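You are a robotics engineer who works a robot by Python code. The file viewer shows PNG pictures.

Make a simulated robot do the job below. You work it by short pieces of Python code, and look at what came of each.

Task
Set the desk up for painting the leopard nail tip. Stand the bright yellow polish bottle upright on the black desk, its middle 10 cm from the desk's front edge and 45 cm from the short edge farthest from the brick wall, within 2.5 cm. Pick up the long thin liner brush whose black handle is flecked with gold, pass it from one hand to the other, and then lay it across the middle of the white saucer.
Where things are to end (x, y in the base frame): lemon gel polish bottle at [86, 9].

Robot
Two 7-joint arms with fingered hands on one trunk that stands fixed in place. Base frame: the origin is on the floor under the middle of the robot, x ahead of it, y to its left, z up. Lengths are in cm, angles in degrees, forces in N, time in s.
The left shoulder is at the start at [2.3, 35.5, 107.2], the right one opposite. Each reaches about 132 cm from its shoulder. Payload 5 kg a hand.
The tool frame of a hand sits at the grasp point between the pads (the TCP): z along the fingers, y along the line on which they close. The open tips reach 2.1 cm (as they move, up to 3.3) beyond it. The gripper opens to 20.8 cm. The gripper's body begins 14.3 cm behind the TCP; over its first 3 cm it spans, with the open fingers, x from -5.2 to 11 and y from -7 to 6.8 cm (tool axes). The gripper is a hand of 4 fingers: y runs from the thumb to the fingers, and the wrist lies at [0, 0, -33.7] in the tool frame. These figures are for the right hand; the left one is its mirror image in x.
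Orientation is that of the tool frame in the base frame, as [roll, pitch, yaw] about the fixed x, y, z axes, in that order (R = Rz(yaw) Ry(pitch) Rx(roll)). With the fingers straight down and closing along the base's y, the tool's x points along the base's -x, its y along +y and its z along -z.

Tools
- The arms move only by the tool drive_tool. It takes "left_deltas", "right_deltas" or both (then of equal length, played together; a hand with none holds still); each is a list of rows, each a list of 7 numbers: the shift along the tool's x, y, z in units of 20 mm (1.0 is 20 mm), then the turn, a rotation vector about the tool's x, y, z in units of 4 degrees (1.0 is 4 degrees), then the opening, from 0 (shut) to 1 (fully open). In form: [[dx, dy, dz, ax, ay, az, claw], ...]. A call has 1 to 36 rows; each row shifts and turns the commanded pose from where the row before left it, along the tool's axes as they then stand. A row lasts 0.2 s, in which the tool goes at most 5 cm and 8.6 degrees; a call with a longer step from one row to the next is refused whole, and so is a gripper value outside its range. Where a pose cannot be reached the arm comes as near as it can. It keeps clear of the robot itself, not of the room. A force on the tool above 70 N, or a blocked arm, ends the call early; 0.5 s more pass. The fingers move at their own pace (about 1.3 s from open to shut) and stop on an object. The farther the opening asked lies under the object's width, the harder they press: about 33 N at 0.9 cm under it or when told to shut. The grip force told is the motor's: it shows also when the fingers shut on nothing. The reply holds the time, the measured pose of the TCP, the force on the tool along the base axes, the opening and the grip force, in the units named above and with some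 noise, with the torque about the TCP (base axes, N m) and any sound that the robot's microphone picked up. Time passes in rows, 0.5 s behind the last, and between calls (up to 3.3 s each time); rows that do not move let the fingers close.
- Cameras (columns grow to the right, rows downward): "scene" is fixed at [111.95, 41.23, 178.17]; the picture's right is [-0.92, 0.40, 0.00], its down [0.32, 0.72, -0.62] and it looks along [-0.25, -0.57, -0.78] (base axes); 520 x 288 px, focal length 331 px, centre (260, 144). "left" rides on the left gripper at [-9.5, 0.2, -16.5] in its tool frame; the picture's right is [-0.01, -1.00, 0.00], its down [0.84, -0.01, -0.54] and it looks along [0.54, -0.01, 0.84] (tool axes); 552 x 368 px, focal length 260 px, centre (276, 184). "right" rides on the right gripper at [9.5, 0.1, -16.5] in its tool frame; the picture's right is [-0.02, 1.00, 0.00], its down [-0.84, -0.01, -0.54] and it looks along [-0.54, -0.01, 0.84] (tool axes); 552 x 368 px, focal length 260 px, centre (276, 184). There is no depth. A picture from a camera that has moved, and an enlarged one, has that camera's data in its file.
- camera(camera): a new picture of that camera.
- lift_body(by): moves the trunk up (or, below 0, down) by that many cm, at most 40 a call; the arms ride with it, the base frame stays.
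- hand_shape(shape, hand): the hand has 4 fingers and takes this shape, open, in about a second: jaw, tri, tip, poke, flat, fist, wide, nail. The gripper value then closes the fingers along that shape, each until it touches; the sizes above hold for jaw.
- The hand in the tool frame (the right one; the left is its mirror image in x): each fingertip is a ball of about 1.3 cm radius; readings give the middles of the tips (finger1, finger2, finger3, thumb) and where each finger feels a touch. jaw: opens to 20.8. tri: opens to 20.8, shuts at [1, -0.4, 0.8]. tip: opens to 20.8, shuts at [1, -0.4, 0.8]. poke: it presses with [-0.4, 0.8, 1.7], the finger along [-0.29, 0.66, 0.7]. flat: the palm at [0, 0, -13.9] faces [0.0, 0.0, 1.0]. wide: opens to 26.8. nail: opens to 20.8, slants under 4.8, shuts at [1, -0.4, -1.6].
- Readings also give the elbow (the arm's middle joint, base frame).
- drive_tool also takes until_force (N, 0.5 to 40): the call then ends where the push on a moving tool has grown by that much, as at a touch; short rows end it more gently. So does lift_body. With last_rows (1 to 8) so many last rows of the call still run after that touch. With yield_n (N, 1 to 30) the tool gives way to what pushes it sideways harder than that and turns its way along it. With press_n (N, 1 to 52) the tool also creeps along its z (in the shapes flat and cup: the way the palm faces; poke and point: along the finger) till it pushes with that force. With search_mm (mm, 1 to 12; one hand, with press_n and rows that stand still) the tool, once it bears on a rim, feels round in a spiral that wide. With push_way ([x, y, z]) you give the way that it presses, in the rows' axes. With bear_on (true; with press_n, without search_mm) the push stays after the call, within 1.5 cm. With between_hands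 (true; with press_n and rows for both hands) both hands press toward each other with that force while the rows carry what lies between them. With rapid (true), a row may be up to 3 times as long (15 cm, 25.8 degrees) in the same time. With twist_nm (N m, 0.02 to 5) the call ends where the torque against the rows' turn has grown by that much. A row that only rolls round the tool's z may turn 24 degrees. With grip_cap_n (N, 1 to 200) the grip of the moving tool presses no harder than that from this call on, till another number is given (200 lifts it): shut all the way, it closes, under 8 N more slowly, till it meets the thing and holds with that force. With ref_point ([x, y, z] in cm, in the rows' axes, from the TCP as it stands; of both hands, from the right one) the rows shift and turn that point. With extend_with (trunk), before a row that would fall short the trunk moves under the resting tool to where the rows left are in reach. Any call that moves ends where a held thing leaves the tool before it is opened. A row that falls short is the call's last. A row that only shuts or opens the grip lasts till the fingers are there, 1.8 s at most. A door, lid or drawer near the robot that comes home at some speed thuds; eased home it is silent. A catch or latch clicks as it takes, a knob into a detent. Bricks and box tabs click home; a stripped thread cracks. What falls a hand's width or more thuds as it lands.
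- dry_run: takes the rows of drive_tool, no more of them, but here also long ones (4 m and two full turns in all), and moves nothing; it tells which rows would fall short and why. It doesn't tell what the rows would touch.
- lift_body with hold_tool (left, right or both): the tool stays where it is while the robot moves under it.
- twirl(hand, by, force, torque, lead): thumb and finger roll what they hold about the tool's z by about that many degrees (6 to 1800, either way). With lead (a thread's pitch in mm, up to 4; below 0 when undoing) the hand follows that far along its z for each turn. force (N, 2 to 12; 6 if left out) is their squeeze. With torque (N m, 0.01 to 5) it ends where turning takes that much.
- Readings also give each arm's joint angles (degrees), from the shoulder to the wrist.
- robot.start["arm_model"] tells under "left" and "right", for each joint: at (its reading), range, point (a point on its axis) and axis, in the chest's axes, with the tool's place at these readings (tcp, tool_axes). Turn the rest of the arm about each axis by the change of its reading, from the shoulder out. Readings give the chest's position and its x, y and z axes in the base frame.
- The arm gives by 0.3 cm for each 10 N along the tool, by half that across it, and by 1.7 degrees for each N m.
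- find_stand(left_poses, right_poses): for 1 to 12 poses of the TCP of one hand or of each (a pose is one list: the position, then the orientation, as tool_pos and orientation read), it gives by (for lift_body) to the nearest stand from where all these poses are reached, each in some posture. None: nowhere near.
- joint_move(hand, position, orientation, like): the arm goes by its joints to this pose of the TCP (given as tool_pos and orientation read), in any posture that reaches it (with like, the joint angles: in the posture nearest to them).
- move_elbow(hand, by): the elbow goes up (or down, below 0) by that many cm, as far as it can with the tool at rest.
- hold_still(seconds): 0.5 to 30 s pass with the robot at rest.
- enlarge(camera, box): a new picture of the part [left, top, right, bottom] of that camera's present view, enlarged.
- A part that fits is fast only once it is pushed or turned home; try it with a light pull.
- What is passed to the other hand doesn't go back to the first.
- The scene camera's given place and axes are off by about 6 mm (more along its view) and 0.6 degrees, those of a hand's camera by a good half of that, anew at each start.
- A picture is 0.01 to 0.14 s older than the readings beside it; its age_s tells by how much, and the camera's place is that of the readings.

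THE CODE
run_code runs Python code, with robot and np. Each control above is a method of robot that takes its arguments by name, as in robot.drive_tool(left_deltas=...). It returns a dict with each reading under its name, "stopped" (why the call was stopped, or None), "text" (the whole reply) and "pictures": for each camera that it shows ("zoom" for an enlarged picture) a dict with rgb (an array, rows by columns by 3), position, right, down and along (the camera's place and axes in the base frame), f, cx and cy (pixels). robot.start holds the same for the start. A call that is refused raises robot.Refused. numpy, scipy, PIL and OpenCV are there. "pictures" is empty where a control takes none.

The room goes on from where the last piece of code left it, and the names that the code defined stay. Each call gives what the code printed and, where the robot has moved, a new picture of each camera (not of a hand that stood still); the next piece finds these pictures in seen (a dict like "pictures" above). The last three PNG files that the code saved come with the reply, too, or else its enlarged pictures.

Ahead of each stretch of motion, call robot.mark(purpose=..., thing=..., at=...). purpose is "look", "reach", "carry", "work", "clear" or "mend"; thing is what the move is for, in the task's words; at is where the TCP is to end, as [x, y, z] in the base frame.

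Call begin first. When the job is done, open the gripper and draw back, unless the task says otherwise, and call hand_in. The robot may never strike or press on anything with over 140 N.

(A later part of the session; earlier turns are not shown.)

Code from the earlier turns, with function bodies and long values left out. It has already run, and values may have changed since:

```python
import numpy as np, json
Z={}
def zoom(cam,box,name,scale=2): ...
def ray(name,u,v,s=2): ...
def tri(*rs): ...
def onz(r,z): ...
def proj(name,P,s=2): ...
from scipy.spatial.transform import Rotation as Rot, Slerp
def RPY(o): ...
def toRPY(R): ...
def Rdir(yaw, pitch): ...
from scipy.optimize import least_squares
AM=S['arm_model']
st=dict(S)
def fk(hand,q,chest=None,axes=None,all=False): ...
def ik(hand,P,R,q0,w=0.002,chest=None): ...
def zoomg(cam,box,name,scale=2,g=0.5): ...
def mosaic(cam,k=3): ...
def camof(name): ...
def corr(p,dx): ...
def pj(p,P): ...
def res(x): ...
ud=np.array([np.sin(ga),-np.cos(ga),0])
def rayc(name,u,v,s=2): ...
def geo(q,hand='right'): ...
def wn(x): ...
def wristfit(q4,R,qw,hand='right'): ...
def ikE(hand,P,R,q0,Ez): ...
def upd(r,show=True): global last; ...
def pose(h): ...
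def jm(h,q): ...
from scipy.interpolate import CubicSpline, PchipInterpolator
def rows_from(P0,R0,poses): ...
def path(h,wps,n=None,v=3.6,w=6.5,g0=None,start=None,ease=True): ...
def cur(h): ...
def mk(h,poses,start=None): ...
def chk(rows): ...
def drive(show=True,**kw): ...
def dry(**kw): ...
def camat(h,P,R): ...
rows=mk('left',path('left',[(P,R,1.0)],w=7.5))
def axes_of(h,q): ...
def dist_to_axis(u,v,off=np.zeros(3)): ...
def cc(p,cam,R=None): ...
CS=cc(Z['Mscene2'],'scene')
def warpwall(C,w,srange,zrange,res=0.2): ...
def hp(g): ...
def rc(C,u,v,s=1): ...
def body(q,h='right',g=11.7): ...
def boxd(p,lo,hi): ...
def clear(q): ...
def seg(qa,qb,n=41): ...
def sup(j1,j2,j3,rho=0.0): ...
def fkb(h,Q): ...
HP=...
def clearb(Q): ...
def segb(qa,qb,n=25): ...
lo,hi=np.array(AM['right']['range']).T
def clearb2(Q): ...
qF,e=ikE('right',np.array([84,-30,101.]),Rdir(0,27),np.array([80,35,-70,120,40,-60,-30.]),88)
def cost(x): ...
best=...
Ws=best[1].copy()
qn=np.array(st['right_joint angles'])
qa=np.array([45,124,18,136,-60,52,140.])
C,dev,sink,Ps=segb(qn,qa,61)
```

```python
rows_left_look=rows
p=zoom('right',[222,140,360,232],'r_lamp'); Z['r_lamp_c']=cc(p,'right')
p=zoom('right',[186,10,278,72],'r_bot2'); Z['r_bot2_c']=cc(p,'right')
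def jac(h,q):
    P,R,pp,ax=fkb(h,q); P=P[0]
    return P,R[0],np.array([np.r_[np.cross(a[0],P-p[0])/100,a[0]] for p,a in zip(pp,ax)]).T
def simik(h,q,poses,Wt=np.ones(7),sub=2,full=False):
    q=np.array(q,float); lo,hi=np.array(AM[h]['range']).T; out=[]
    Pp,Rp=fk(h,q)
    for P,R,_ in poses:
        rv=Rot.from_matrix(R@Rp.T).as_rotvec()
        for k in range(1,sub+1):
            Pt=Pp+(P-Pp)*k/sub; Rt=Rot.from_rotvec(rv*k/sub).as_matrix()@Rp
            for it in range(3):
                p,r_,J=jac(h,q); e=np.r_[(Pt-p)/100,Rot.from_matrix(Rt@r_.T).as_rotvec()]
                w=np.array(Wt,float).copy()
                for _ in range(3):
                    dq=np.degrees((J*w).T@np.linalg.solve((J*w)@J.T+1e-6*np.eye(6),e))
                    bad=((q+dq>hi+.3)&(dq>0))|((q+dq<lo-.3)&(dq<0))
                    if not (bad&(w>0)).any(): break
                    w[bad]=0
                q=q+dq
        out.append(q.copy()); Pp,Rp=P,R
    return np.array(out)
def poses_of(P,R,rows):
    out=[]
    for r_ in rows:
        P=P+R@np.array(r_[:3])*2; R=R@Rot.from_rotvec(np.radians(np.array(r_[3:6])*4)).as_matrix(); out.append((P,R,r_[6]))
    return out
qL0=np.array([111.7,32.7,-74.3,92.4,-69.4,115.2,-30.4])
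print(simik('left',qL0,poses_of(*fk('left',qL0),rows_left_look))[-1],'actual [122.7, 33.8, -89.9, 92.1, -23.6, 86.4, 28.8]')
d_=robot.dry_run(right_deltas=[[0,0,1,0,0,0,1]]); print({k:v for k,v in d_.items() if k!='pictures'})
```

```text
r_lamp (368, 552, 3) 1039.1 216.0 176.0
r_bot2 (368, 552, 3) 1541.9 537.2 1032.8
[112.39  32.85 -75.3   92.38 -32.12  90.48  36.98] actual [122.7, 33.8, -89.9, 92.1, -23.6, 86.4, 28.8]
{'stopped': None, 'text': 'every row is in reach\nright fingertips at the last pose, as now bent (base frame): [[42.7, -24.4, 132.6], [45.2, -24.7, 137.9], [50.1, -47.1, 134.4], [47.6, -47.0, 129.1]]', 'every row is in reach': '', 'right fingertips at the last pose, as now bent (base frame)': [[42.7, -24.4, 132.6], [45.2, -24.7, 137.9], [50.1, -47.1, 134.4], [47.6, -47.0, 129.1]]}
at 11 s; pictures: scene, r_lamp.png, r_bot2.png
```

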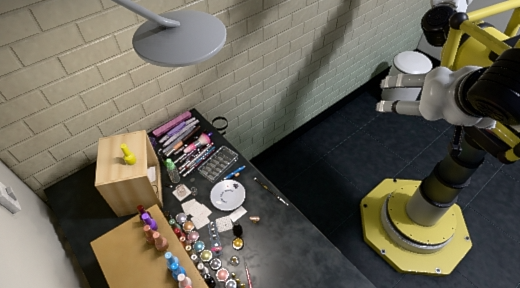

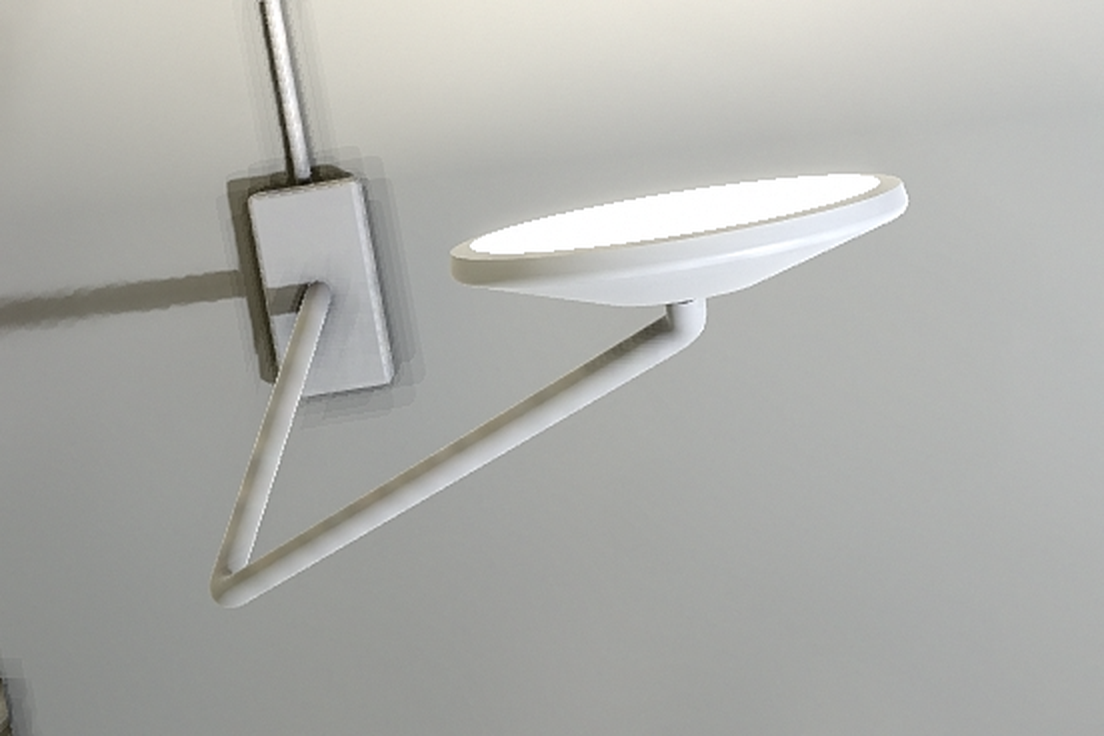

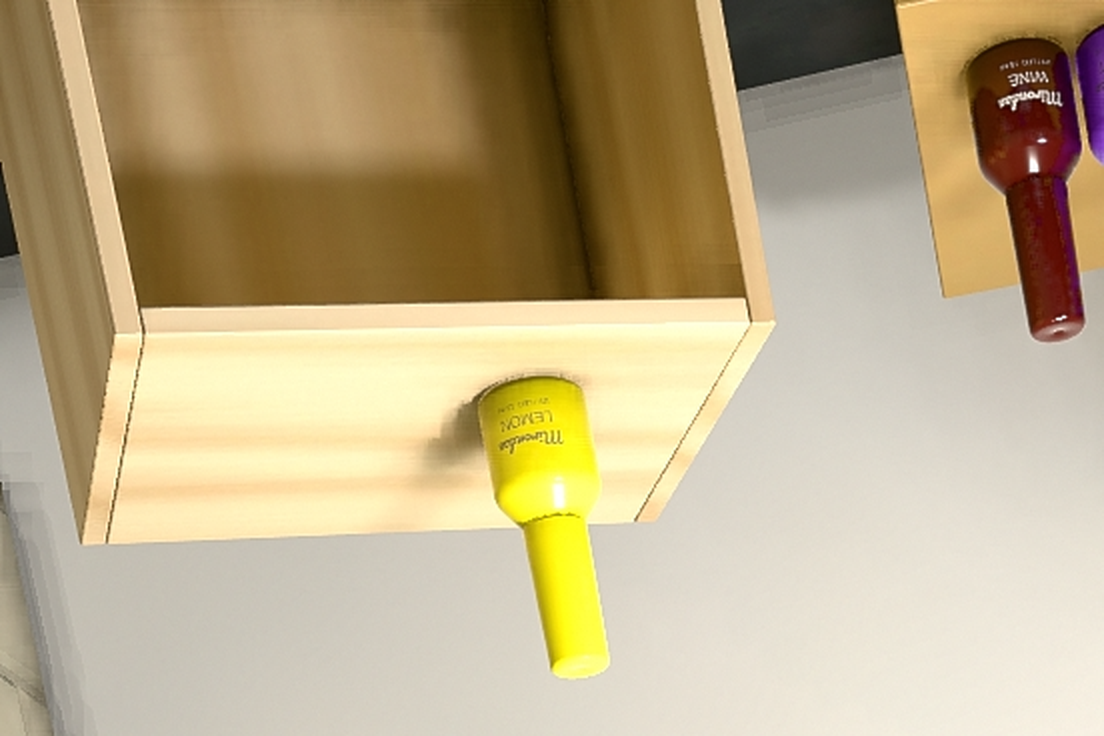

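```python
print('lamp',tri(rc(Z['r_lamp_c'],678,214,2),rc(CS,538,118)), tri(rc(Z['r_lamp_c'],686,318,2),rc(CS,536,72)))
print('cap top',tri(rc(Z['r_bot2_c'],580,667,2),rc(cc(Z['s_bot'],'scene'),404,192,2)))
def shoulder(): return np.array(st['chest position'])+np.array(st['chest axes']).T@np.array([2,-35.53,0])
def wrist_of(P,R): return P-33.7*R[:,2]
def worst(W):
    # wall clearance of the elbow for the worst swivel with the wrist at W
    s=shoulder(); D=np.linalg.norm(W-s); al=np.arccos((51.1**2+D*D-47.2**2)/(2*51.1*D)); be=np.arccos((W-s)@ud/D)
    return 56-6-51.1*np.cos(max(be-al,0))
def cval(q): return np.degrees(np.arcsin(np.sin(np.radians(q[1]-90))*np.sin(np.radians(q[2]))))
def swivel(q,dz,n=200):
    q=np.array(q,float); out=[q.copy()]; P0,R0_=fk('right',q)
    return out
qn=np.array(st['right_joint angles'])
for wr in ([-45,65,125],[-30,60,120],[-10,60,110]):
    qc=np.array([157,90,0,135]+wr,float); Pc,Rc=fk('right',qc); print(wr,Pc,Rc[:,2],wrist_of(Pc,Rc),worst(wrist_of(Pc,Rc)))
    for j2 in (130,115,100,75,60,50):
        lo,hi=np.array(AM['right']['range']).T
        f=lambda x:(lambda p,r:np.r_[p-Pc,Rot.from_matrix(r@Rc.T).as_rotvec()*40])(*fk('right',np.r_[x[0],j2,x[1:]]))
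        x=least_squares(f,np.r_[qc[0],qc[2:]]).x; q=np.r_[x[0],j2,x[1:]]; print('   ',q,clearb(q)[0][0][:3],geo(q)[2])
```

```text
lamp (array([103.68, -15.91, 141.12]), [0.2489431471846651, 0.24894314718464813]) (array([103.22, -16.08, 144.73]), [0.2497873516898179, 0.24978735168979807])
cap top (array([124.59, -30.45, 102.46]), [0.05247625699217161, 0.05247625699215716])
[-45, 65, 125] [-20.48 -30.54 140.85] [0.4  0.75 0.52] [-33.93 -55.88 123.18] 1.6552230484818082
    [146.24 130.   -10.77 135.    -2.09  46.59  77.13] [15.7  21.51  5.62] [-18.94 -75.06  82.74]
    [150.47 115.    -6.54 135.   -21.65  49.98  98.46] [ 7.1  14.34  5.62] [-11.53 -81.94  90.82]
    [154.43 100.    -2.57 135.   -37.15  57.95 115.82] [2.27 9.76 5.62] [ -4.86 -85.79 101.09]
    [160.87  75.     3.87 135.   -53.8   77.23 136.03] [1.44 8.66 5.62] [  3.23 -84.86 120.67]
    [164.9   60.     7.9  135.   -59.96  90.77 144.87] [ 4.52 12.03  5.62] [  5.61 -79.96 132.33]
    [167.76  50.    10.76 135.   -62.96 100.3  150.07] [ 8.83 15.85  5.62] [  5.99 -75.05 139.46]
[-30, 60, 120] [-22.6  -26.09 134.13] [0.34 0.88 0.33] [-33.93 -55.88 123.17] 1.655976703011902
    [146.24 130.   -10.77 135.    14.09  53.56  68.64] [15.7  21.51  4.89] [-18.94 -75.06  82.74]
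    [150.47 115.    -6.54 135.    -3.54  52.05  88.98] [ 7.1  14.35  4.89] [-11.53 -81.94  90.82]
    [154.43 100.    -2.58 135.   -20.41  55.43 108.54] [2.27 9.76 4.89] [ -4.86 -85.79 101.09]
    [160.88  75.     3.87 135.   -41.41  69.42 134.41] [1.44 8.66 4.89] [  3.23 -84.86 120.67]
    [164.9   60.     7.9  135.   -49.64  80.98 146.09] [ 4.52 12.03  4.89] [  5.6  -79.96 132.33]
    [167.77  50.    10.76 135.   -53.7   89.49 152.83] [ 8.83 15.85  4.89] [  5.99 -75.05 139.46]
[-10, 60, 110] [-24.19 -23.64 124.42] [0.29 0.96 0.04] [-33.93 -55.88 123.17] 1.656461916096653
    [146.24 130.   -10.77 135.    27.    66.79  62.24] [15.7  21.51  5.09] [-18.94 -75.06  82.74]
    [150.47 115.    -6.54 135.    14.25  61.02  79.16] [ 7.1  14.35  5.09] [-11.53 -81.94  90.82]
    [154.43 100.    -2.58 135.    -0.25  59.04  97.62] [2.27 9.76 5.09] [ -4.86 -85.79 101.09]
    [160.88  75.     3.87 135.   -23.33  64.64 127.38] [1.44 8.66 5.09] [  3.23 -84.86 120.67]
    [164.91  60.     7.9  135.   -34.16  72.45 142.58] [ 4.52 12.03  5.09] [  5.6  -79.96 132.33]
    [167.77  50.    10.76 135.   -39.87  78.99 151.51] [ 8.83 15.85  5.09] [  5.99 -75.05 139.46]
at 11 s; pictures: none, as the robot has not moved
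```

```python
def cdeg(W):
    s=shoulder(); C=np.array(st['chest axes']); D=np.linalg.norm(W-s); g=np.degrees(np.arccos(-(W-s)@C[1]/D))
    js=np.linspace(110,144,35); Ww=fkb('right',np.array([[157,90,0,j,0,0,0] for j in js]))[2][5]-s; Ds=np.linalg.norm(Ww,axis=1)
    return g-np.interp(D,Ds[::-1],np.degrees(np.arccos(-Ww@C[1]/Ds))[::-1])
qc=np.array([157,90,0,135.5,-65,60,118.]); Pc,Rc=fk('right',qc); Pc=Pc+np.array([0,-0.3,0]); print(Pc,Rc[:,2],cdeg(wrist_of(Pc,Rc)),worst(wrist_of(Pc,Rc)))
def selfq(Pc,Rc,j2,qs):
    f=lambda x:(lambda p,r:np.r_[p-Pc,Rot.from_matrix(r@Rc.T).as_rotvec()*40])(*fk('right',np.r_[x[0],j2,x[1:]]))
    x=least_squares(f,np.r_[qs[0],qs[2:]]).x; return np.r_[x[0],j2,x[1:]]
for j2 in (140,125,110,100,80,60): q=selfq(Pc,Rc,j2,qc); print(q,clearb(q)[0][0][:3])
qpre=selfq(Pc,Rc,120,qc)
def easeT(n):
    w=np.ones(n); w[0]=.4;w[1]=.8;w[-1]=.3;w[-2]=.7; return np.cumsum(w)/w.sum()
Q=qn+(qpre-qn)*easeT(23)[:,None]; Ps,Rs,_,_=fkb('right',Q)
P0,R0_=pose('right'); print('model offset',P0-fk('right',qn)[0])
poses=[(P,Rot.from_matrix(R).as_matrix(),1.0) for P,R in zip(Ps,Rs)]
rows=mk('right',poses); print(chk(rows)); print(np.array([worst(wrist_of(P,R)) for P,R,_ in poses])); print(clearb(Q)[0].min(0))
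print(simik('right',qn,poses)[[5,10,15,-1]])
dry(right=rows);
```

```text
[-25.8  -35.2  148.49] [0.23 0.61 0.75] -0.27494957626166183 1.577659530358659
[143.44 140.   -14.14 135.32   6.91  29.49  49.13] [23.18 27.42 12.12]
[148.12 125.    -9.75 135.32 -25.83  32.29  80.95] [12.39 18.8  12.12]
[152.58 110.    -5.97 135.32 -48.21  42.19 102.38] [ 4.97 12.44 12.12]
[155.99 100.    -4.14 135.32 -57.8   50.79 111.29] [ 2.19  9.69 12.12]
[158.01  80.     4.14 135.32 -70.09  70.09 122.05] [ 1.27  8.13 12.12]
[164.4   60.     8.41 135.32 -78.03  90.79 128.01] [ 4.44 11.95 12.12]
model offset [-0.06  0.07 -0.24]
(23, np.float64(3.78), np.float64(5.11))
[0.55 0.6  0.67 0.74 0.82 0.9  0.98 1.05 1.13 1.2  1.27 1.33 1.39 1.44 1.49 1.52 1.55 1.57 1.59 1.59 1.59 1.58 1.58]
[ 9.51 16.4  12.12 18.01 34.67]
[[ 74.8  138.46   0.57 135.68 -36.73  35.19 111.76]
 [ 98.28 131.61  -1.77 135.57 -37.73  35.82 106.37]
 [121.87 125.07  -4.36 135.45 -38.25  36.27 100.52]
 [150.23 117.87  -7.87 135.32 -37.92  36.38  92.59]]
every row is in reach
right fingertips at the last pose, as now bent (base frame): [[-23.2, -26.1, 141.4], [-28.9, -25.5, 142.6], [-27.9, -43.6, 157.1], [-22.3, -44.4, 155.9]]
at 11 s; pictures: scene
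```

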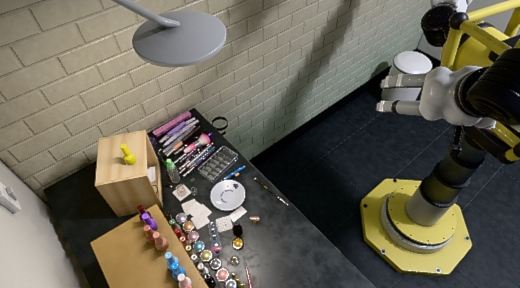

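```python
qc=np.array([159.5,90,0,135.5,-65,60,118.]); Pc,Rc=fk('right',qc); Pc=Pc+np.array([0,-0.2,0]); print(cdeg(wrist_of(Pc,Rc)))
qpre=selfq(Pc,Rc,118,qc)
Q=qn+(qpre-qn)*easeT(21)[:,None]; Ps,Rs,_,_=fkb('right',Q)
poses=[(P,Rot.from_matrix(R).as_matrix(),1.0) for P,R in zip(Ps,Rs)]
rows=mk('right',poses); print(chk(rows),min(worst(wrist_of(P,R)) for P,R,_ in poses))
d_=dry(right=rows)
if d_['text'].startswith('every row'):
    robot.mark(purpose='reach',thing='yellow polish bottle',at=[float(a) for a in Pc])
    r=drive(right=rows)
    q=np.array(st['right_joint angles']); W=geo(q)[3]; print('c',cdeg(W),cdeg(wrist_of(*pose('right'))),'worst',worst(W),clearb(q)[0],W,geo(q)[2])
```

```text
-0.18388510863193375
(21, np.float64(4.3), np.float64(5.76)) 0.5544171732141621
every row is in reach
right fingertips at the last pose, as now bent (base frame): [[-24.7, -26.0, 140.2], [-30.4, -25.4, 141.2], [-30.1, -43.5, 155.7], [-24.4, -44.3, 154.7]]
time_s: 15.9
left_tool_pos: [49.45, 4.75, 120.67]
left_orientation: [179.9, -43.0, -128.0]
left_wrist_force: [-0.6, 0.8, 0.1]
left_moment: [-0.02, 0.01, 0.02]
left_opening: 20.77
left_grasp_force: 0.2
left_shape: jaw
left_fingertips: [[-2.83, 11.74, 0.81], [2.89, 11.74, 0.74], [2.92, -11.65, 0.89], [-2.91, -11.7, 0.77]]
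left_joint angles: [122.5, 33.8, -89.6, 91.9, -23.6, 86.6, 28.8]
left_elbow: [39.85, 60.79, 130.57]
right_tool_pos: [-27.62, -35.31, 147.2]
right_orientation: [-39.2, 9.5, -6.6]
right_wrist_force: [0.0, -0.1, -1.5]
right_moment: [0.09, -0.09, 0.04]
right_opening: 20.78
right_grasp_force: 0.0
right_shape: tip
right_fingertips: [[2.91, 11.74, 0.89], [-2.86, 11.57, 0.9], [-2.87, -11.63, 0.93], [2.91, -11.75, 0.85]]
right_joint angles: [155.5, 107.6, -5.6, 135.1, -50.7, 44.0, 104.5]
right_elbow: [-7.32, -84.24, 95.23]
right joints allow a turn about the tool's z of: [140.0, -280.0]
trunk travel left (down, up): [-45.0, 17.1]
chest position: [0.29, -0.05, 106.94]
chest axes: [[0.9999, 0.0001, -0.0128], [-0.0001, 1.0, 0.0], [0.0128, 0.0, 0.9999]]
c -0.3178834013901053 -0.26213128380915407 worst 1.620669689572047 [[ 4.03 11.55 11.84 67.19 50.  ]] [-34.36 -56.06 121.49] [ -7.47 -84.27  94.86]
at 16 s; pictures: scene, right
```

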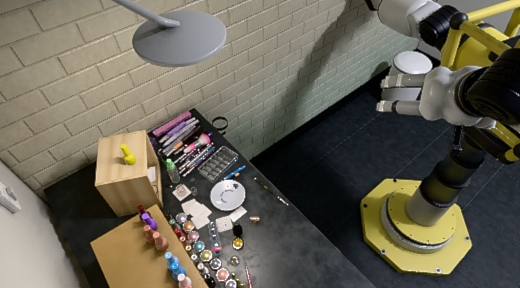

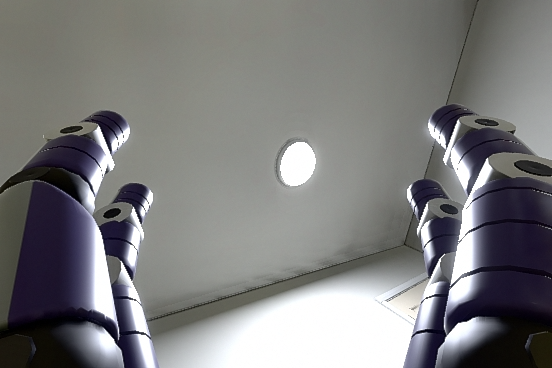

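```python
c=cc(robot.camera(camera='left')['pictures']['left'],'left'); u,v=pj(c,st['right_elbow']); print(u,v)
zoom('left',[int(u-90),int(v-40),int(u+90),int(v+80)],'l_elb2')
zoom('scene',[335,0,425,50],'s_elb2')
```

```text
295.8087508132402 184.50391134978594
l_elb2 (368, 552, 3) 796.6 217.7 122.7
s_elb2 (288, 520, 3) 1906.3 -431.2 829.4
at 16 s; pictures: l_elb2.png, s_elb2.png
```

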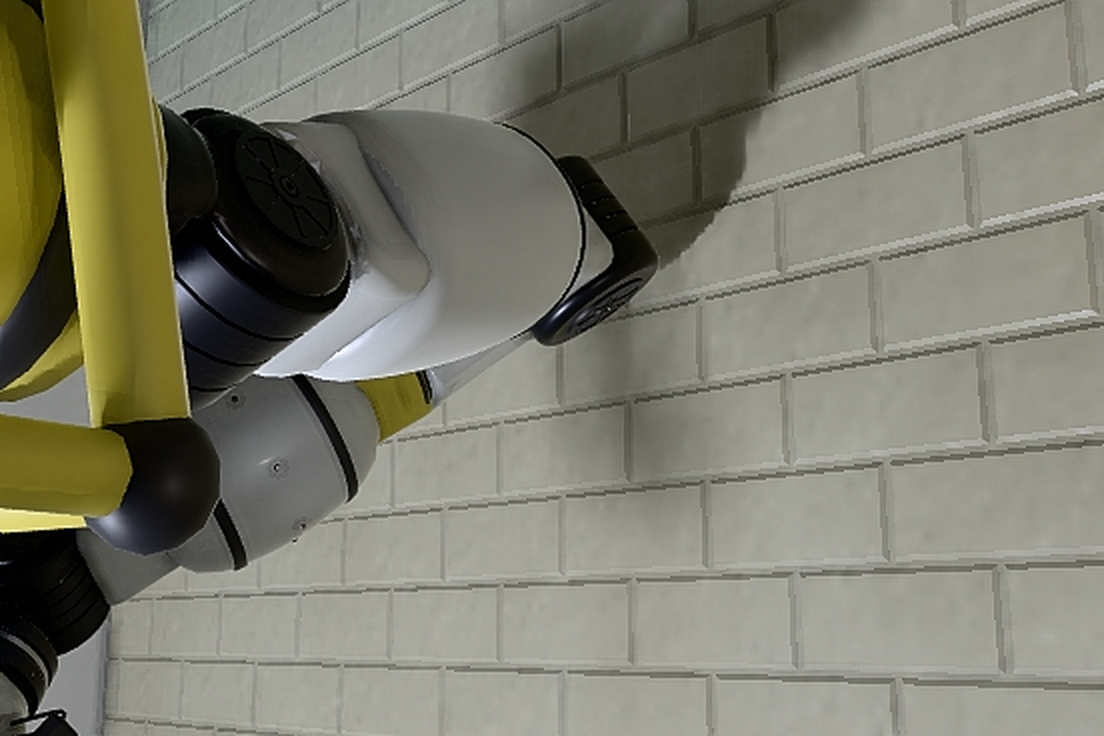

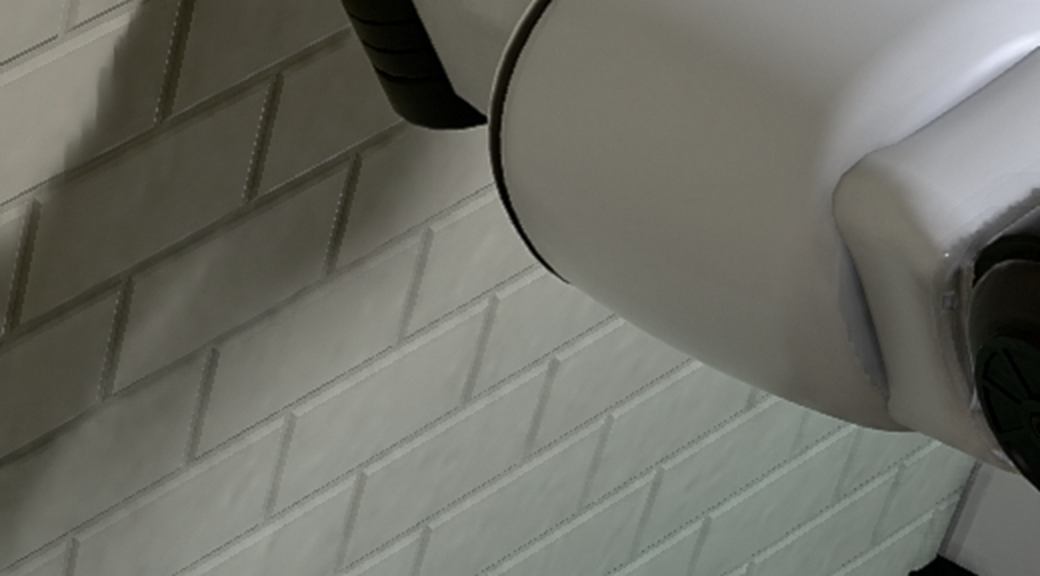

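```python
robot.mark(purpose='reach',thing='yellow polish bottle',at=st['right_tool_pos'])
r=upd(robot.move_elbow(hand='right',by=9))
def rep():
    q=np.array(st['right_joint angles']); W=geo(q)[3]; print('stopped',last['stopped'],'c',round(cdeg(W),2),'worst',round(worst(W),2),clearb(q)[0],W,geo(q)[2],'model off',pose('right')[0]-geo(q)[0])
rep()
```

```text
time_s: 17.2
left_tool_pos: [49.41, 4.75, 120.71]
left_orientation: [179.9, -43.0, -128.0]
left_wrist_force: [-0.5, -0.7, 0.5]
left_moment: [0.01, -0.04, 0.0]
left_opening: 20.77
left_grasp_force: 0.1
left_shape: jaw
left_fingertips: [[-2.83, 11.74, 0.81], [2.89, 11.74, 0.74], [2.92, -11.65, 0.89], [-2.91, -11.7, 0.77]]
left_joint angles: [122.4, 33.9, -89.7, 92.2, -23.7, 86.4, 28.7]
left_elbow: [40.16, 61.1, 130.64]
right_tool_pos: [-27.66, -35.3, 147.21]
right_orientation: [-39.3, 9.4, -6.5]
right_wrist_force: [-0.6, -1.4, 1.1]
right_moment: [-0.02, 0.06, -0.01]
right_opening: 20.78
right_grasp_force: 0.0
right_shape: tip
right_fingertips: [[2.91, 11.74, 0.89], [-2.86, 11.57, 0.9], [-2.87, -11.63, 0.93], [2.91, -11.75, 0.85]]
right_joint angles: [162.1, 96.6, -6.2, 135.3, -60.1, 53.8, 113.4]
right_elbow: [-3.21, -86.28, 103.08]
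trunk travel left (down, up): [-45.0, 17.1]
chest position: [0.33, -0.05, 107.22]
chest axes: [[0.9999, 0.0, -0.012], [0.0, 1.0, 0.0], [0.012, 0.0, 0.9999]]
stopped None c -0.52 worst 1.57 [[ 1.58  8.93 11.77 67.1  50.  ]] [-34.23 -56.07 121.52] [ -2.91 -86.25 103.2 ] model off [-0.18 -0.02  0.02]
at 17 s; pictures: scene
```

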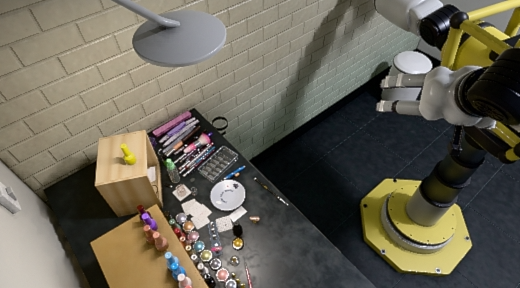

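```python
r=upd(robot.move_elbow(hand='right',by=22)); rep()
```

```text
time_s: 18.3
left_tool_pos: [49.45, 4.76, 120.67]
left_orientation: [179.9, -43.0, -128.0]
left_wrist_force: [-0.2, 0.5, -0.1]
left_moment: [-0.01, 0.03, 0.02]
left_opening: 20.77
left_grasp_force: 0.1
left_shape: jaw
left_fingertips: [[-2.83, 11.74, 0.81], [2.89, 11.74, 0.74], [2.92, -11.65, 0.89], [-2.91, -11.7, 0.77]]
left_joint angles: [122.7, 33.7, -89.5, 91.6, -23.5, 86.9, 28.9]
left_elbow: [40.19, 60.78, 130.1]
right_tool_pos: [-27.61, -35.29, 147.22]
right_orientation: [-39.3, 9.4, -6.5]
right_wrist_force: [0.0, -0.2, -0.2]
right_moment: [0.01, -0.02, 0.03]
right_opening: 20.78
right_grasp_force: 0.0
right_shape: tip
right_fingertips: [[2.91, 11.74, 0.89], [-2.92, 11.68, 1.01], [-2.87, -11.63, 0.93], [2.91, -11.75, 0.85]]
right_joint angles: [163.5, 92.5, -6.1, 135.0, -63.4, 57.2, 115.7]
right_elbow: [-1.83, -86.73, 106.17]
right hand out of reach, approached as far as the arm can: row 1
trunk travel left (down, up): [-45.0, 17.1]
chest position: [0.41, 0.01, 106.64]
chest axes: [[0.9999, 0.0, -0.0136], [0.0, 1.0, -0.0001], [0.0136, 0.0001, 0.9999]]
stopped None c -0.24 worst 1.63 [[ 1.37  8.49 11.75 67.09 50.  ]] [-34.21 -56.   121.49] [ -1.66 -86.45 105.97] model off [-0.12 -0.04  0.02]
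at 18 s; pictures: scene
```

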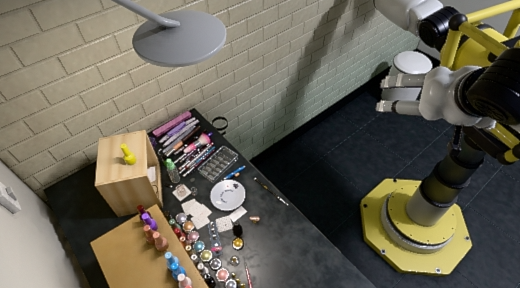

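```python
qn=np.array(st['right_joint angles'])
qt=qn+np.array([-2.5,-11,-6,0,-7,9,5.])
Q=qn+(qt-qn)*np.array([.25,.6,.9,1.])[:,None]; Ps,Rs,_,_=fkb('right',Q)
P0,R0_=pose('right'); off=P0-fk('right',qn)[0]; Ro=R0_@Rot.from_matrix(fk('right',qn)[1]).as_matrix().T
poses=[(P+off,Ro@Rot.from_matrix(R).as_matrix(),1.0) for P,R in zip(Ps,Rs)]
rows=mk('right',poses); print(chk(rows),[(round(cdeg(wrist_of(P,R)),2),round(worst(wrist_of(P,R)),2)) for P,R,_ in poses])
print(simik('right',qn,poses,sub=5))
d_=dry(right=rows)
```

```text
(4, np.float64(4.12), np.float64(4.34)) [(np.float64(0.07), np.float64(1.62)), (np.float64(0.79), np.float64(1.66)), (np.float64(1.72), np.float64(1.77)), (np.float64(2.1), np.float64(1.82))]
[[161.75  89.41  -6.25 134.94 -65.43  59.75 117.16]
 [161.44  85.46  -8.85 134.94 -67.91  63.02 118.93]
 [161.5   82.63 -11.7  134.94 -69.74  65.25 120.22]
 [161.53  81.73 -12.67 134.94 -70.33  65.94 120.63]]
every row is in reach
right fingertips at the last pose, as now bent (base frame): [[-16.4, -24.3, 145.8], [-21.7, -23.5, 147.9], [-18.7, -41.4, 162.5], [-13.4, -42.3, 160.4]]
at 18 s; pictures: scene
```

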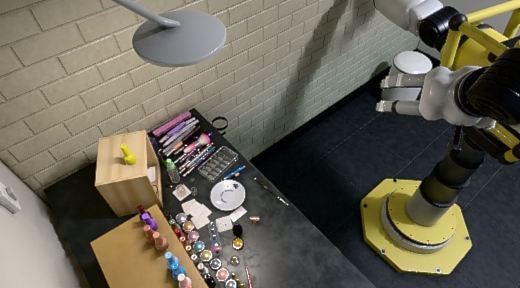

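```python
qF,e=ikE('right',np.array([104,-30.3,102.]),Rdir(0,25),np.array([80,25,-70,90,-140,60,140.]),102); print(qF,e)
qM=np.array([130,52,-38,134,-95,85,128.])
Wq=np.array([qn,qt,qM,[92,38,-55,122,-125,80,135],qF]); tt=np.r_[0,np.cumsum([3,10,10,10])]
f=PchipInterpolator(tt,Wq); Q=f(np.arange(1,34)); Ps,Rs,_,_=fkb('right',Q)
poses2=[(P+off*(1-i/33),Rot.from_matrix(R).as_matrix(),1.0) for i,(P,R) in enumerate(zip(Ps,Rs))]
print(Ps[::3]); print(clearb(Q)[0].min(0),np.array([worst(wrist_of(P,R)) for P,R,_ in poses2]))
rows2=mk('right',poses2+[(np.array([124,-30.3,97.5]),Rdir(0,25),1.0)]); print(chk(rows2[:-1]))
print(simik('right',qn,poses2,sub=3)[::3])
d_=dry(right=rows2)
```

```text
[  82.5    38.42  -67.16   94.78 -147.68   68.12  146.23] 1.0138397247459586e-05
[[-24.52 -34.8  149.32]
 [-13.85 -32.39 155.51]
 [  2.32 -28.5  159.65]
 [ 20.8  -23.8  158.22]
 [ 36.13 -19.06 152.59]
 [ 49.47 -14.45 144.85]
 [ 62.3  -10.66 133.94]
 [ 72.68  -9.5  123.18]
 [ 81.31 -12.21 116.47]
 [ 90.18 -17.01 110.01]
 [ 98.75 -24.14 104.39]]
[  1.33   8.2   12.25  -7.03 -13.11] [1.65 1.72 1.84 2.01 2.23 2.5  2.81 3.16 3.53 3.92 4.31 4.69 5.04 5.37 5.69 6.02 6.36 6.72 7.09 7.46 7.79 8.07 8.25 8.37 8.5  8.63 8.76 8.89 9.02 9.14 9.25
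 9.34 9.42]
(33, np.float64(6.45), np.float64(6.03))
[[ 161.66   87.59   -6.07  134.84  -66.29   61.57  118.08]
 [ 160.71   78.76  -15.9   134.86  -72.4    68.07  121.46]
 [ 155.77   71.06  -27.86  134.73  -78.51   72.95  123.46]
 [ 148.31   63.93  -40.23  134.44  -84.94   76.15  125.61]
 [ 140.2    57.99  -50.63  133.99  -92.03   76.16  128.56]
 [ 130.86   52.94  -59.59  132.21 -100.12   73.08  132.48]
 [ 120.52   48.23  -68.16  128.48 -108.79   69.29  137.35]
 [ 111.95   44.79  -74.85  123.71 -117.3    66.83  142.45]
 [ 106.59   43.33  -79.03  118.19 -125.01   66.19  146.64]
 [ 101.6    42.15  -82.27  110.69 -132.06   65.09  150.51]
 [  97.33   41.23  -84.54  101.55 -138.56   63.37  154.  ]]
every row is in reach
right fingertips at the last pose, as now bent (base frame): [[123.6, -19.0, 94.4], [126.1, -19.0, 99.6], [126.0, -42.3, 99.7], [123.5, -42.4, 94.5]]
at 18 s; pictures: scene
```

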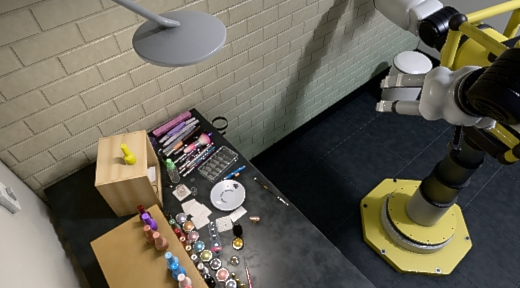

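```python
BOT=np.array([124.6,-30.45,96.7]); PINCH=np.array([1,-0.4,0.8]); RB=Rdir(0,24.5)
Ppre=BOT-RB@PINCH+np.array([-11,0,3.5])
ks=[0,1,2,5,8]
key=[(poses2[k][0],poses2[k][1]) for k in ks]
wps=[(poses2[1][0],poses2[1][1],1.0),(poses2[4][0],poses2[4][1],1.0),(np.array([8,-29.5,159.]),poses2[7][1],1.0),
     (np.array([42,-29,148.]),Rot.from_matrix(Rdir(14,-14)).as_matrix(),0.9),(np.array([78,-30,122.]),Rdir(3,16),0.6),(Ppre,RB,0.36)]
print(toRPY(poses2[7][1]),poses2[7][1][:,2],poses2[13][1][:,2],poses2[13][1][:,0],Rdir(14,-14)[:,0])
poses3=path('right',wps,n=36,v=4.5,w=7.5)
rows=mk('right',poses3); print(chk(rows))
Qs=simik('right',qn,poses3,sub=3); print(np.c_[Qs,clearb(Qs)[0][:,:4],[worst(wrist_of(P,R)) for P,R,_ in poses3]][::2])
d_=dry(right=rows)
```

```text
[-55.06  45.06 -23.41] [0.7  0.59 0.4 ] [ 0.85  0.52 -0.02] [ 0.22 -0.4  -0.89] [ 0.23  0.06 -0.97]
(36, np.float64(4.82), np.float64(6.76))
[[ 162.15   89.55   -5.42  134.9   -65.27   59.83  117.28    1.35    8.29   12.04   66.21    1.65]
 [ 161.52   82.5   -11.31  134.88  -69.59   65.52  120.28    1.7     8.27   14.18   61.34    1.78]
 [ 160.24   76.66  -18.72  134.75  -74.08   69.37  122.07    2.03    8.9    17.83   55.35    2.21]
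 [ 156.44   74.42  -24.07  134.82  -75.18   71.65  121.56    2.14    9.02   19.54   48.56    2.3 ]
 [ 151.68   72.84  -29.39  134.48  -76.88   72.94  120.71    2.13    8.86   20.79   41.82    2.22]
 [ 147.02   73.19  -34.52  137.63  -83.3    72.47  127.76    1.71    8.68   20.78   35.1     1.81]
 [ 144.08   71.38  -41.    143.74  -95.97   76.33  144.87    1.71    9.51   16.61   27.85    1.85]
 [ 162.38   70.26  -72.57  143.74 -105.89   73.82  160.73    2.65   11.39   14.82   23.21    2.34]
 [ 162.38   70.93  -85.25  143.74 -112.19   70.22  166.04    2.02   10.58   15.63   18.69    2.03]
 [ 152.29   67.74  -87.12  143.74 -118.9    71.13  169.95    1.95   10.49   12.88   12.47    1.62]
 [ 150.54   65.31  -96.48  142.67 -122.63   70.59  172.24    2.18   10.65   11.      9.54    1.79]
 [ 144.62   61.16 -100.76  138.21 -125.33   71.13  172.28    2.79   10.96   12.92   10.12    2.34]
 [ 138.48   56.82 -104.39  132.26 -128.31   70.28  172.28    3.62   11.35   17.62   11.89    3.1 ]
 [ 132.39   52.82 -107.32  124.87 -131.91   66.82  172.27    4.52   11.59   24.22   15.84    3.98]
 [ 126.83   48.35 -109.57  115.78 -134.16   62.14  171.78    5.87   12.15   29.26   15.88    5.32]
 [ 121.51   43.27 -111.11  105.04 -134.91   56.83  170.47    7.84   13.18   34.57   17.42    7.3 ]
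 [ 116.2    37.56 -112.13   92.59 -134.56   50.74  168.27   10.5    14.76   38.15   21.03   10.05]
 [ 111.49   32.1  -112.69   80.37 -133.55   44.74  165.55   13.47   16.66   40.61   25.43   13.17]]
right hand would fall short: row 14, 15, 16 (row 14: joint 2, 4 at its end (1 is at the shoulder); short by 3.7 cm and 5.0 degrees; another posture of the arm reaches the last pose; with extend_with the robot looks for a place from which the rows are in reach)
right fingertips at the last pose, as now bent (base frame): [[113.0, -18.7, 98.4], [115.4, -18.7, 103.7], [115.3, -42.0, 103.7], [112.8, -42.1, 98.5]]
at 18 s; pictures: scene
```

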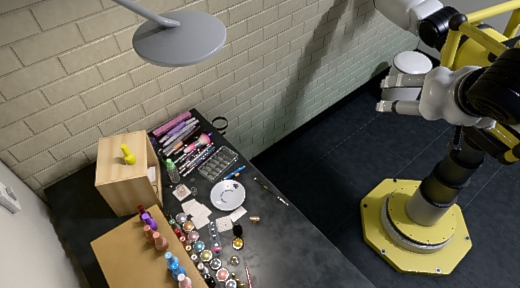

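```python
qF,e=ikE('right',Ppre,RB,np.array([80,25,-70,90,-140,60,140.]),103); print(qF,e)
Wq=np.array([qn,qt,[132,55,-40,133,-95,80,128.],[97,42,-62,120,-128,72,140],qF]); tt=np.r_[0,np.cumsum([2.6,10,10,10])]
f=PchipInterpolator(tt,Wq); ts=np.linspace(0,tt[-1],600); Pd,Rd,_,_=fkb('right',f(ts))
ds=np.maximum(np.linalg.norm(np.diff(Pd,axis=0),axis=1)/4.8,np.degrees(Rot.from_matrix(Rd[1:]@Rd[:-1].transpose(0,2,1)).magnitude())/8); sa=np.r_[0,np.cumsum(ds)]; print(sa[-1])
n=36; w=np.ones(n); w[0]=.5;w[1]=.8;w[-1]=.4;w[-2]=.8; tq=np.interp(np.cumsum(w)/w.sum()*sa[-1],sa,ts)
Q=f(tq); Ps,Rs,_,_=fkb('right',Q)
gs=np.interp(np.arange(n),[0,18,33],[1,1,0.36])
poses3=[(P+off*(1-(i+1)/n),Rot.from_matrix(R).as_matrix(),g) for i,(P,R,g) in enumerate(zip(Ps,Rs,gs))]
rowsR=mk('right',poses3); print(chk(rowsR))
Qs=simik('right',qn,poses3,sub=3); print(np.c_[Qs,clearb(Qs)[0][:,:3],[worst(wrist_of(P,R)) for P,R,_ in poses3],Ps][::2])
LAMP=np.array([103.7,-15.9,142.5])
print('lamp',min(np.linalg.norm(P+R@h[:3]-LAMP)-h[3]-9.5 for P,R,_ in poses3 for h in HP))
PLw=np.array([68,31,100.]); RLw=Rdir(215,90)@np.diag([-1,-1,1])
pl=path('left',[(PLw,RLw,0.11)],n=16); pl=pl+[pl[-1]]*(n-len(pl))
rowsL=mk('left',pl); print(chk(rowsL))
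HPL=HP*np.array([-1,1,1,1])
print('hand gap',min(np.linalg.norm((a[0]+a[1]@h[:3])-(b_[0]+b_[1]@k[:3]))-h[3]-k[3] for a,b_ in zip(poses3,pl) for h in HP for k in HPL))
d_=dry(right=rowsR,left=rowsL)
```

```text
[  84.5    31.42  -69.03   78.02 -146.92   59.27  141.37] 4.969848828563031e-06
35.374443138569376
(36, np.float64(4.92), np.float64(4.95))
[[ 161.93   89.08   -5.65  134.84  -65.4    60.3   117.32    1.35    8.25   12.11    1.65  -25.5   -34.98  148.62]
 [ 161.56   81.73  -12.19  134.86  -70.13   66.13  120.57    1.79    8.33   14.58    1.82  -18.14  -33.46  153.3 ]
 [ 159.34   76.33  -19.5   134.79  -74.56   69.03  122.19    2.03    8.89   18.36    2.2    -9.54  -31.21  157.48]
 [ 156.11   72.07  -26.2   134.59  -78.22   71.14  123.31    2.41    9.52   21.04    2.64   -0.3   -28.9   159.91]
 [ 152.33   68.37  -32.56  134.3   -81.64   72.68  124.3     2.86   10.15   22.49    3.11    9.22  -26.56  160.67]
 [ 148.15   64.98  -38.7   133.93  -85.14   73.69  125.4     3.34   10.77   22.2     3.6    18.74  -24.21  159.86]
 [ 143.65   61.78  -44.66  133.46  -89.02   74.07  126.8     3.86   11.38   20.42    4.12   28.03  -21.85  157.67]
 [ 138.76   58.64  -50.48  132.86  -93.78   73.63  128.88    4.42   12.01   18.84    4.66   37.    -19.41  154.43]
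 [ 133.38   55.94  -55.99  131.78  -99.23   72.43  131.78    4.87   12.42   19.43    5.1    45.74  -17.39  150.4 ]
 [ 127.76   53.6   -61.11  130.2  -104.88   70.89  135.09    5.25   12.67   19.38    5.45   54.12  -15.86  145.47]
 [ 122.05   51.4   -65.84  128.17 -110.64   69.19  138.55    5.65   12.89   18.84    5.83   61.96  -14.66  139.65]
 [ 116.35   49.17  -70.2   125.6  -116.53   67.38  141.95    6.15   13.19   20.21    6.32   69.22  -13.69  133.08]
 [ 110.72   46.6   -74.21  122.12 -122.71   65.38  145.07    6.92   13.73   23.2     7.1    76.12  -12.81  126.11]
 [ 105.6    43.2   -77.73  116.17 -129.11   62.94  147.26    8.3    14.68   27.15    8.49   83.67  -12.24  119.87]
 [ 101.5    40.28  -80.39  108.22 -133.74   60.75  148.59    9.66   15.28   32.38    9.86   91.62  -13.86  114.33]
 [  98.22   37.79  -82.39   99.31 -137.11   58.69  149.41   10.97   15.58   36.71   11.16   99.26  -17.33  109.21]
 [  95.68   35.54  -83.84   89.6  -139.6    56.59  149.83   12.24   15.63   39.64   12.44  106.35  -22.49  104.78]
 [  94.1    33.66  -84.64   80.19 -141.15   54.6   149.88   13.36   15.5    41.91   13.57  112.11  -28.54  101.89]]
lamp 13.14651127949233
(36, np.float64(2.69), np.float64(3.24))
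hand gap 21.467190392351803
right hand would fall short: row 34, 35, 36 (row 34: joint 1, 2 at its end (1 is at the shoulder); short by 2.3 cm and 2.0 degrees; another posture of the arm reaches the last pose; with extend_with the robot looks for a place from which the rows are in reach)
left fingertips at the last pose, as now bent (base frame): [[63.6, 42.2, 99.3], [58.9, 38.9, 99.2], [72.3, 19.7, 99.3], [77.0, 23.1, 99.3]]
right fingertips at the last pose, as now bent (base frame): [[112.9, -18.7, 98.4], [115.3, -18.7, 103.7], [115.3, -42.0, 103.7], [112.8, -42.1, 98.5]]
at 18 s; pictures: scene
```

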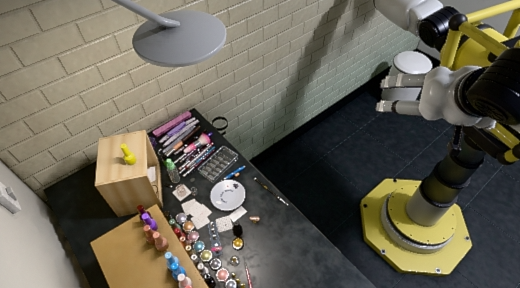

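```python
def variant(dqs):
    Q=qn+np.array(dqs,float); Ps,Rs,_,_=fkb('right',Q)
    return [(P+off,Ro@Rot.from_matrix(R).as_matrix(),1.0) for P,R in zip(Ps,Rs)]
tail=poses3[8::2]+[poses3[-1]]
VAR={
'a':[[0,-5,-2,0,-3,4,2],[-1,-9,-5,0,-5,7,4],[-2,-12,-7,0,-7,9,5]],
'b':[[0,-6,-1,0,0,0,0],[0,-11,-4,0,-2,3,1],[-1,-14,-7,0,-5,7,4]],
'c':[[0,-7,-2,0,-2,2,1],[0,-12,-5,0,-4,5,3],[-1,-14,-7,0,-5,7,4]],
'd':[[0,-3,-1,0,0,0,0],[0,-8,-3,0,-2,2,1],[-1,-12,-6,0,-5,7,4]],
'e':[[0,-1,-3,0,0,0,0],[0,-7,-5,0,-2,2,1],[-1,-12,-7,0,-5,7,4]],
'f':[[0,-2.5,-1.5,0,-2,2,1],[-1,-6.5,-3.5,0,-4,5,3],[-2,-10,-5.5,0,-6,8,4.5]],
'g':[[0,-4,0,0,0,0,0],[0,-9,-2,0,0,0,0],[0,-14,-6,0,-3,4,2]],
}
for k,dq in VAR.items():
    ps=variant(dq); rr=mk('right',ps+[ps[-1]]+tail)
    t=robot.dry_run(right_deltas=rr)['text'].split('\n')[0]
    print(k,chk(rr[:3]),[(round(cdeg(wrist_of(P,R)),2),round(worst(wrist_of(P,R)),2)) for P,R,_ in ps],t[:110])
```

```text
a (3, np.float64(4.97), np.float64(5.72)) [(np.float64(0.41), np.float64(1.69)), (np.float64(1.45), np.float64(1.77)), (np.float64(2.53), np.float64(1.91))] every row is in reach
b (3, np.float64(5.35), np.float64(6.38)) [(np.float64(0.52), np.float64(1.73)), (np.float64(1.82), np.float64(1.93)), (np.float64(3.15), np.float64(2.1))] every row is in reach
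c (3, np.float64(4.29), np.float64(5.12)) [(np.float64(0.75), np.float64(1.75)), (np.float64(2.23), np.float64(1.99)), (np.float64(3.15), np.float64(2.1))] every row is in reach
d (3, np.float64(5.81), np.float64(6.95)) [(np.float64(0.1), np.float64(1.66)), (np.float64(1.03), np.float64(1.78)), (np.float64(2.38), np.float64(1.95))] every row is in reach
e (3, np.float64(4.97), np.float64(5.88)) [(np.float64(-0.19), np.float64(1.55)), (np.float64(0.98), np.float64(1.71)), (np.float64(2.54), np.float64(1.95))] every row is in reach
f (3, np.float64(4.12), np.float64(4.78)) [(np.float64(0.03), np.float64(1.63)), (np.float64(0.76), np.float64(1.68)), (np.float64(1.76), np.float64(1.78))] every row is in reach
g (3, np.float64(5.46), np.float64(5.78)) [(np.float64(0.21), np.float64(1.71)), (np.float64(1.13), np.float64(1.83)), (np.float64(2.97), np.float64(2.14))] every row is in reach
at 18 s; pictures: scene
```

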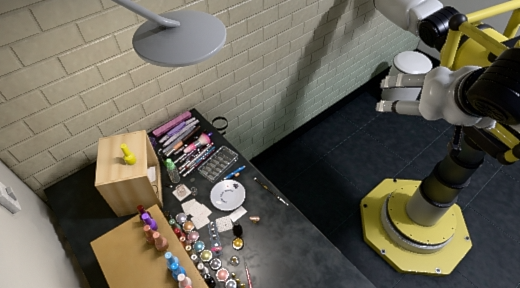

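```python
ps=variant(VAR['c']); rr=mk('right',ps)
robot.mark(purpose='reach',thing='yellow polish bottle',at=[float(a) for a in ps[-1][0]])
r=drive(right=rr); rep()
```

```text
time_s: 19.3
left_tool_pos: [49.44, 4.8, 120.72]
left_orientation: [179.9, -43.0, -128.0]
left_wrist_force: [-0.6, -0.1, 0.0]
left_moment: [-0.03, 0.02, 0.01]
left_opening: 20.77
left_grasp_force: 0.1
left_shape: jaw
left_fingertips: [[-2.83, 11.74, 0.81], [2.89, 11.74, 0.74], [2.92, -11.65, 0.89], [-2.91, -11.7, 0.77]]
left_joint angles: [122.8, 33.6, -89.5, 91.5, -23.4, 87.0, 28.9]
left_elbow: [40.16, 60.34, 130.13]
right_tool_pos: [-18.95, -30.16, 152.37]
right_orientation: [-47.6, 19.8, -8.0]
right_wrist_force: [-1.2, -0.2, -0.4]
right_moment: [0.07, -0.02, -0.03]
right_opening: 20.78
right_grasp_force: 0.1
right_shape: tip
right_fingertips: [[2.91, 11.74, 0.89], [-2.92, 11.68, 1.01], [-2.95, -11.74, 0.87], [2.91, -11.75, 0.85]]
right_joint angles: [159.2, 76.0, -8.9, 135.1, -70.0, 66.3, 120.7]
right_elbow: [3.5, -85.18, 119.82]
right joints allow a turn about the tool's z of: [50.0, -300.0]
trunk travel left (down, up): [-44.4, 17.7]
chest position: [0.41, 0.07, 106.61]
chest axes: [[0.9999, 0.0001, -0.0136], [-0.0001, 1.0, -0.0001], [0.0136, 0.0001, 0.9999]]
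stopped None c 2.98 worst 2.03 [[ 1.78  8.87 12.94 60.02 82.88]] [-29.94 -53.63 131.04] [  3.74 -84.77 119.92] model off [-0.1  -0.08 -0.09]
at 19 s; pictures: scene, right
```

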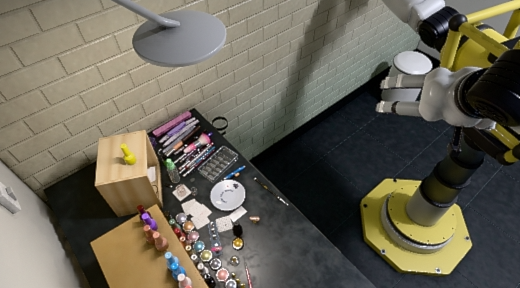

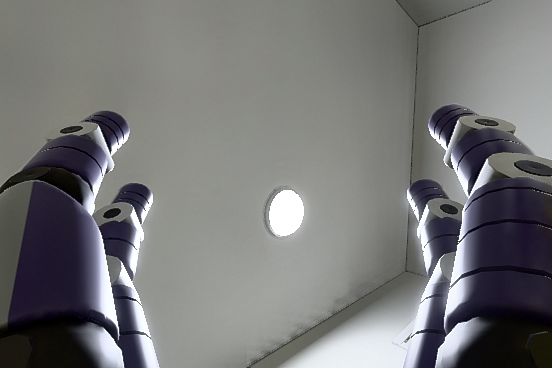

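```python
qn=np.array(st['right_joint angles']); P0,R0_=pose('right'); off=P0-fk('right',qn)[0]
Wq=np.array([qn,[132,52,-36,133,-93,82,126.],[97,40,-61,120,-128,73,138],qF]); tt=np.r_[0,np.cumsum([10,10,10])]
f=PchipInterpolator(tt,Wq); ts=np.linspace(0,tt[-1],600); Pd,Rd,_,_=fkb('right',f(ts))
ds=np.maximum(np.linalg.norm(np.diff(Pd,axis=0),axis=1)/4.8,np.degrees(Rot.from_matrix(Rd[1:]@Rd[:-1].transpose(0,2,1)).magnitude())/8); sa=np.r_[0,np.cumsum(ds)]
n=36; w=np.ones(n); w[0]=.5;w[1]=.8;w[-1]=.4;w[-2]=.8; tq=np.interp(np.cumsum(w)/w.sum()*sa[-1],sa,ts)
Q=f(tq); Ps,Rs,_,_=fkb('right',Q)
poses3=[(P+off*(1-(i+1)/n),Rot.from_matrix(R).as_matrix(),g) for i,(P,R,g) in enumerate(zip(Ps,Rs,gs))]
rowsR=mk('right',poses3); print(chk(rowsR),np.array([worst(wrist_of(P,R)) for P,R,_ in poses3]))
print('lamp',min(np.linalg.norm(P+R@h[:3]-LAMP)-h[3]-9.5 for P,R,_ in poses3 for h in HP))
pl=path('left',[(PLw,RLw,0.11)],n=14); pl=pl+[pl[-1]]*(n-len(pl)); rowsL=mk('left',pl); print(chk(rowsL))
print('hand gap',min(np.linalg.norm((a[0]+a[1]@h[:3])-(b_[0]+b_[1]@k[:3]))-h[3]-k[3] for a,b_ in zip(poses3,pl) for h in HP for k in HPL))
d_=dry(right=rowsR,left=rowsL)
if d_['text'].startswith('every row') and chk(rowsR)[1]<5:
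    robot.mark(purpose='reach',thing='liner brush',at=[float(a) for a in PLw])
    upd(robot.hand_shape(shape='nail',hand='left'),False)
    robot.mark(purpose='reach',thing='yellow polish bottle',at=[float(a) for a in Ppre])
    r=drive(right=rowsR,left=rowsL); rep()
```

```text
(36, np.float64(4.6), np.float64(4.59)) [ 2.08  2.19  2.37  2.57  2.81  3.08  3.36  3.67  3.99  4.32  4.65  4.96  5.25  5.5   5.72  5.92  6.11  6.3   6.51  6.73  6.98  7.27  7.61  8.04  8.63  9.24
  9.82 10.37 10.9  11.42 11.91 12.39 12.86 13.31 13.65 13.82]
lamp 12.291856851043434
(36, np.float64(3.13), np.float64(3.78))
hand gap 19.72053022213376
every row is in reach
left fingertips at the last pose, as now bent (base frame): [[63.6, 42.1, 99.2], [58.8, 38.8, 99.2], [72.3, 19.7, 99.2], [77.0, 23.0, 99.2]]
right fingertips at the last pose, as now bent (base frame): [[113.0, -19.3, 98.5], [115.4, -19.4, 103.8], [115.2, -42.8, 103.8], [112.7, -42.7, 98.6]]
time_s: 27.9
left_tool_pos: [67.91, 30.89, 100.17]
left_orientation: [-179.9, -0.1, -145.0]
left_wrist_force: [-0.2, -0.1, 0.0]
left_moment: [0.04, -0.05, 0.0]
left_opening: 2.15
left_grasp_force: 0.0
left_shape: nail
left_fingertips: [[-2.9, 2.46, -1.59], [2.94, 2.38, -1.64], [2.89, -2.37, -1.61], [-2.84, -2.41, -1.46]]
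left_joint angles: [120.2, 41.7, -101.5, 96.7, -67.1, 95.9, -1.0]
left_elbow: [38.04, 66.61, 127.53]
right_tool_pos: [113.31, -31.15, 101.57]
right_orientation: [-179.7, 65.3, -180.0]
right_wrist_force: [0.2, 0.2, 0.1]
right_moment: [0.04, -0.02, 0.03]
right_opening: 7.46
right_grasp_force: 0.0
right_shape: tip
right_fingertips: [[2.9, 4.98, 0.83], [-2.92, 5.01, 0.81], [-2.9, -4.95, 0.81], [2.9, -5.03, 0.76]]
right_joint angles: [90.6, 33.8, -81.3, 78.2, -143.1, 54.7, 148.2]
right_elbow: [46.93, -60.85, 108.98]
left joints allow a turn about the tool's z of: [170.0, -190.0]
right joints allow a turn about the tool's z of: [50.0, -360.0]
trunk travel left (down, up): [-45.0, 17.1]
chest position: [0.19, 0.03, 108.09]
chest axes: [[0.9999, 0.0, -0.0102], [0.0, 1.0, 0.0], [0.0102, 0.0, 0.9999]]
stopped None c 41.16 worst 13.33 [[13.04 15.04 42.47 26.93 -5.  ]] [ 82.5  -30.96 115.51] [ 46.58 -60.8  108.66] model off [ 0.2  -0.03  0.18]
at 28 s; pictures: scene, right, left
```

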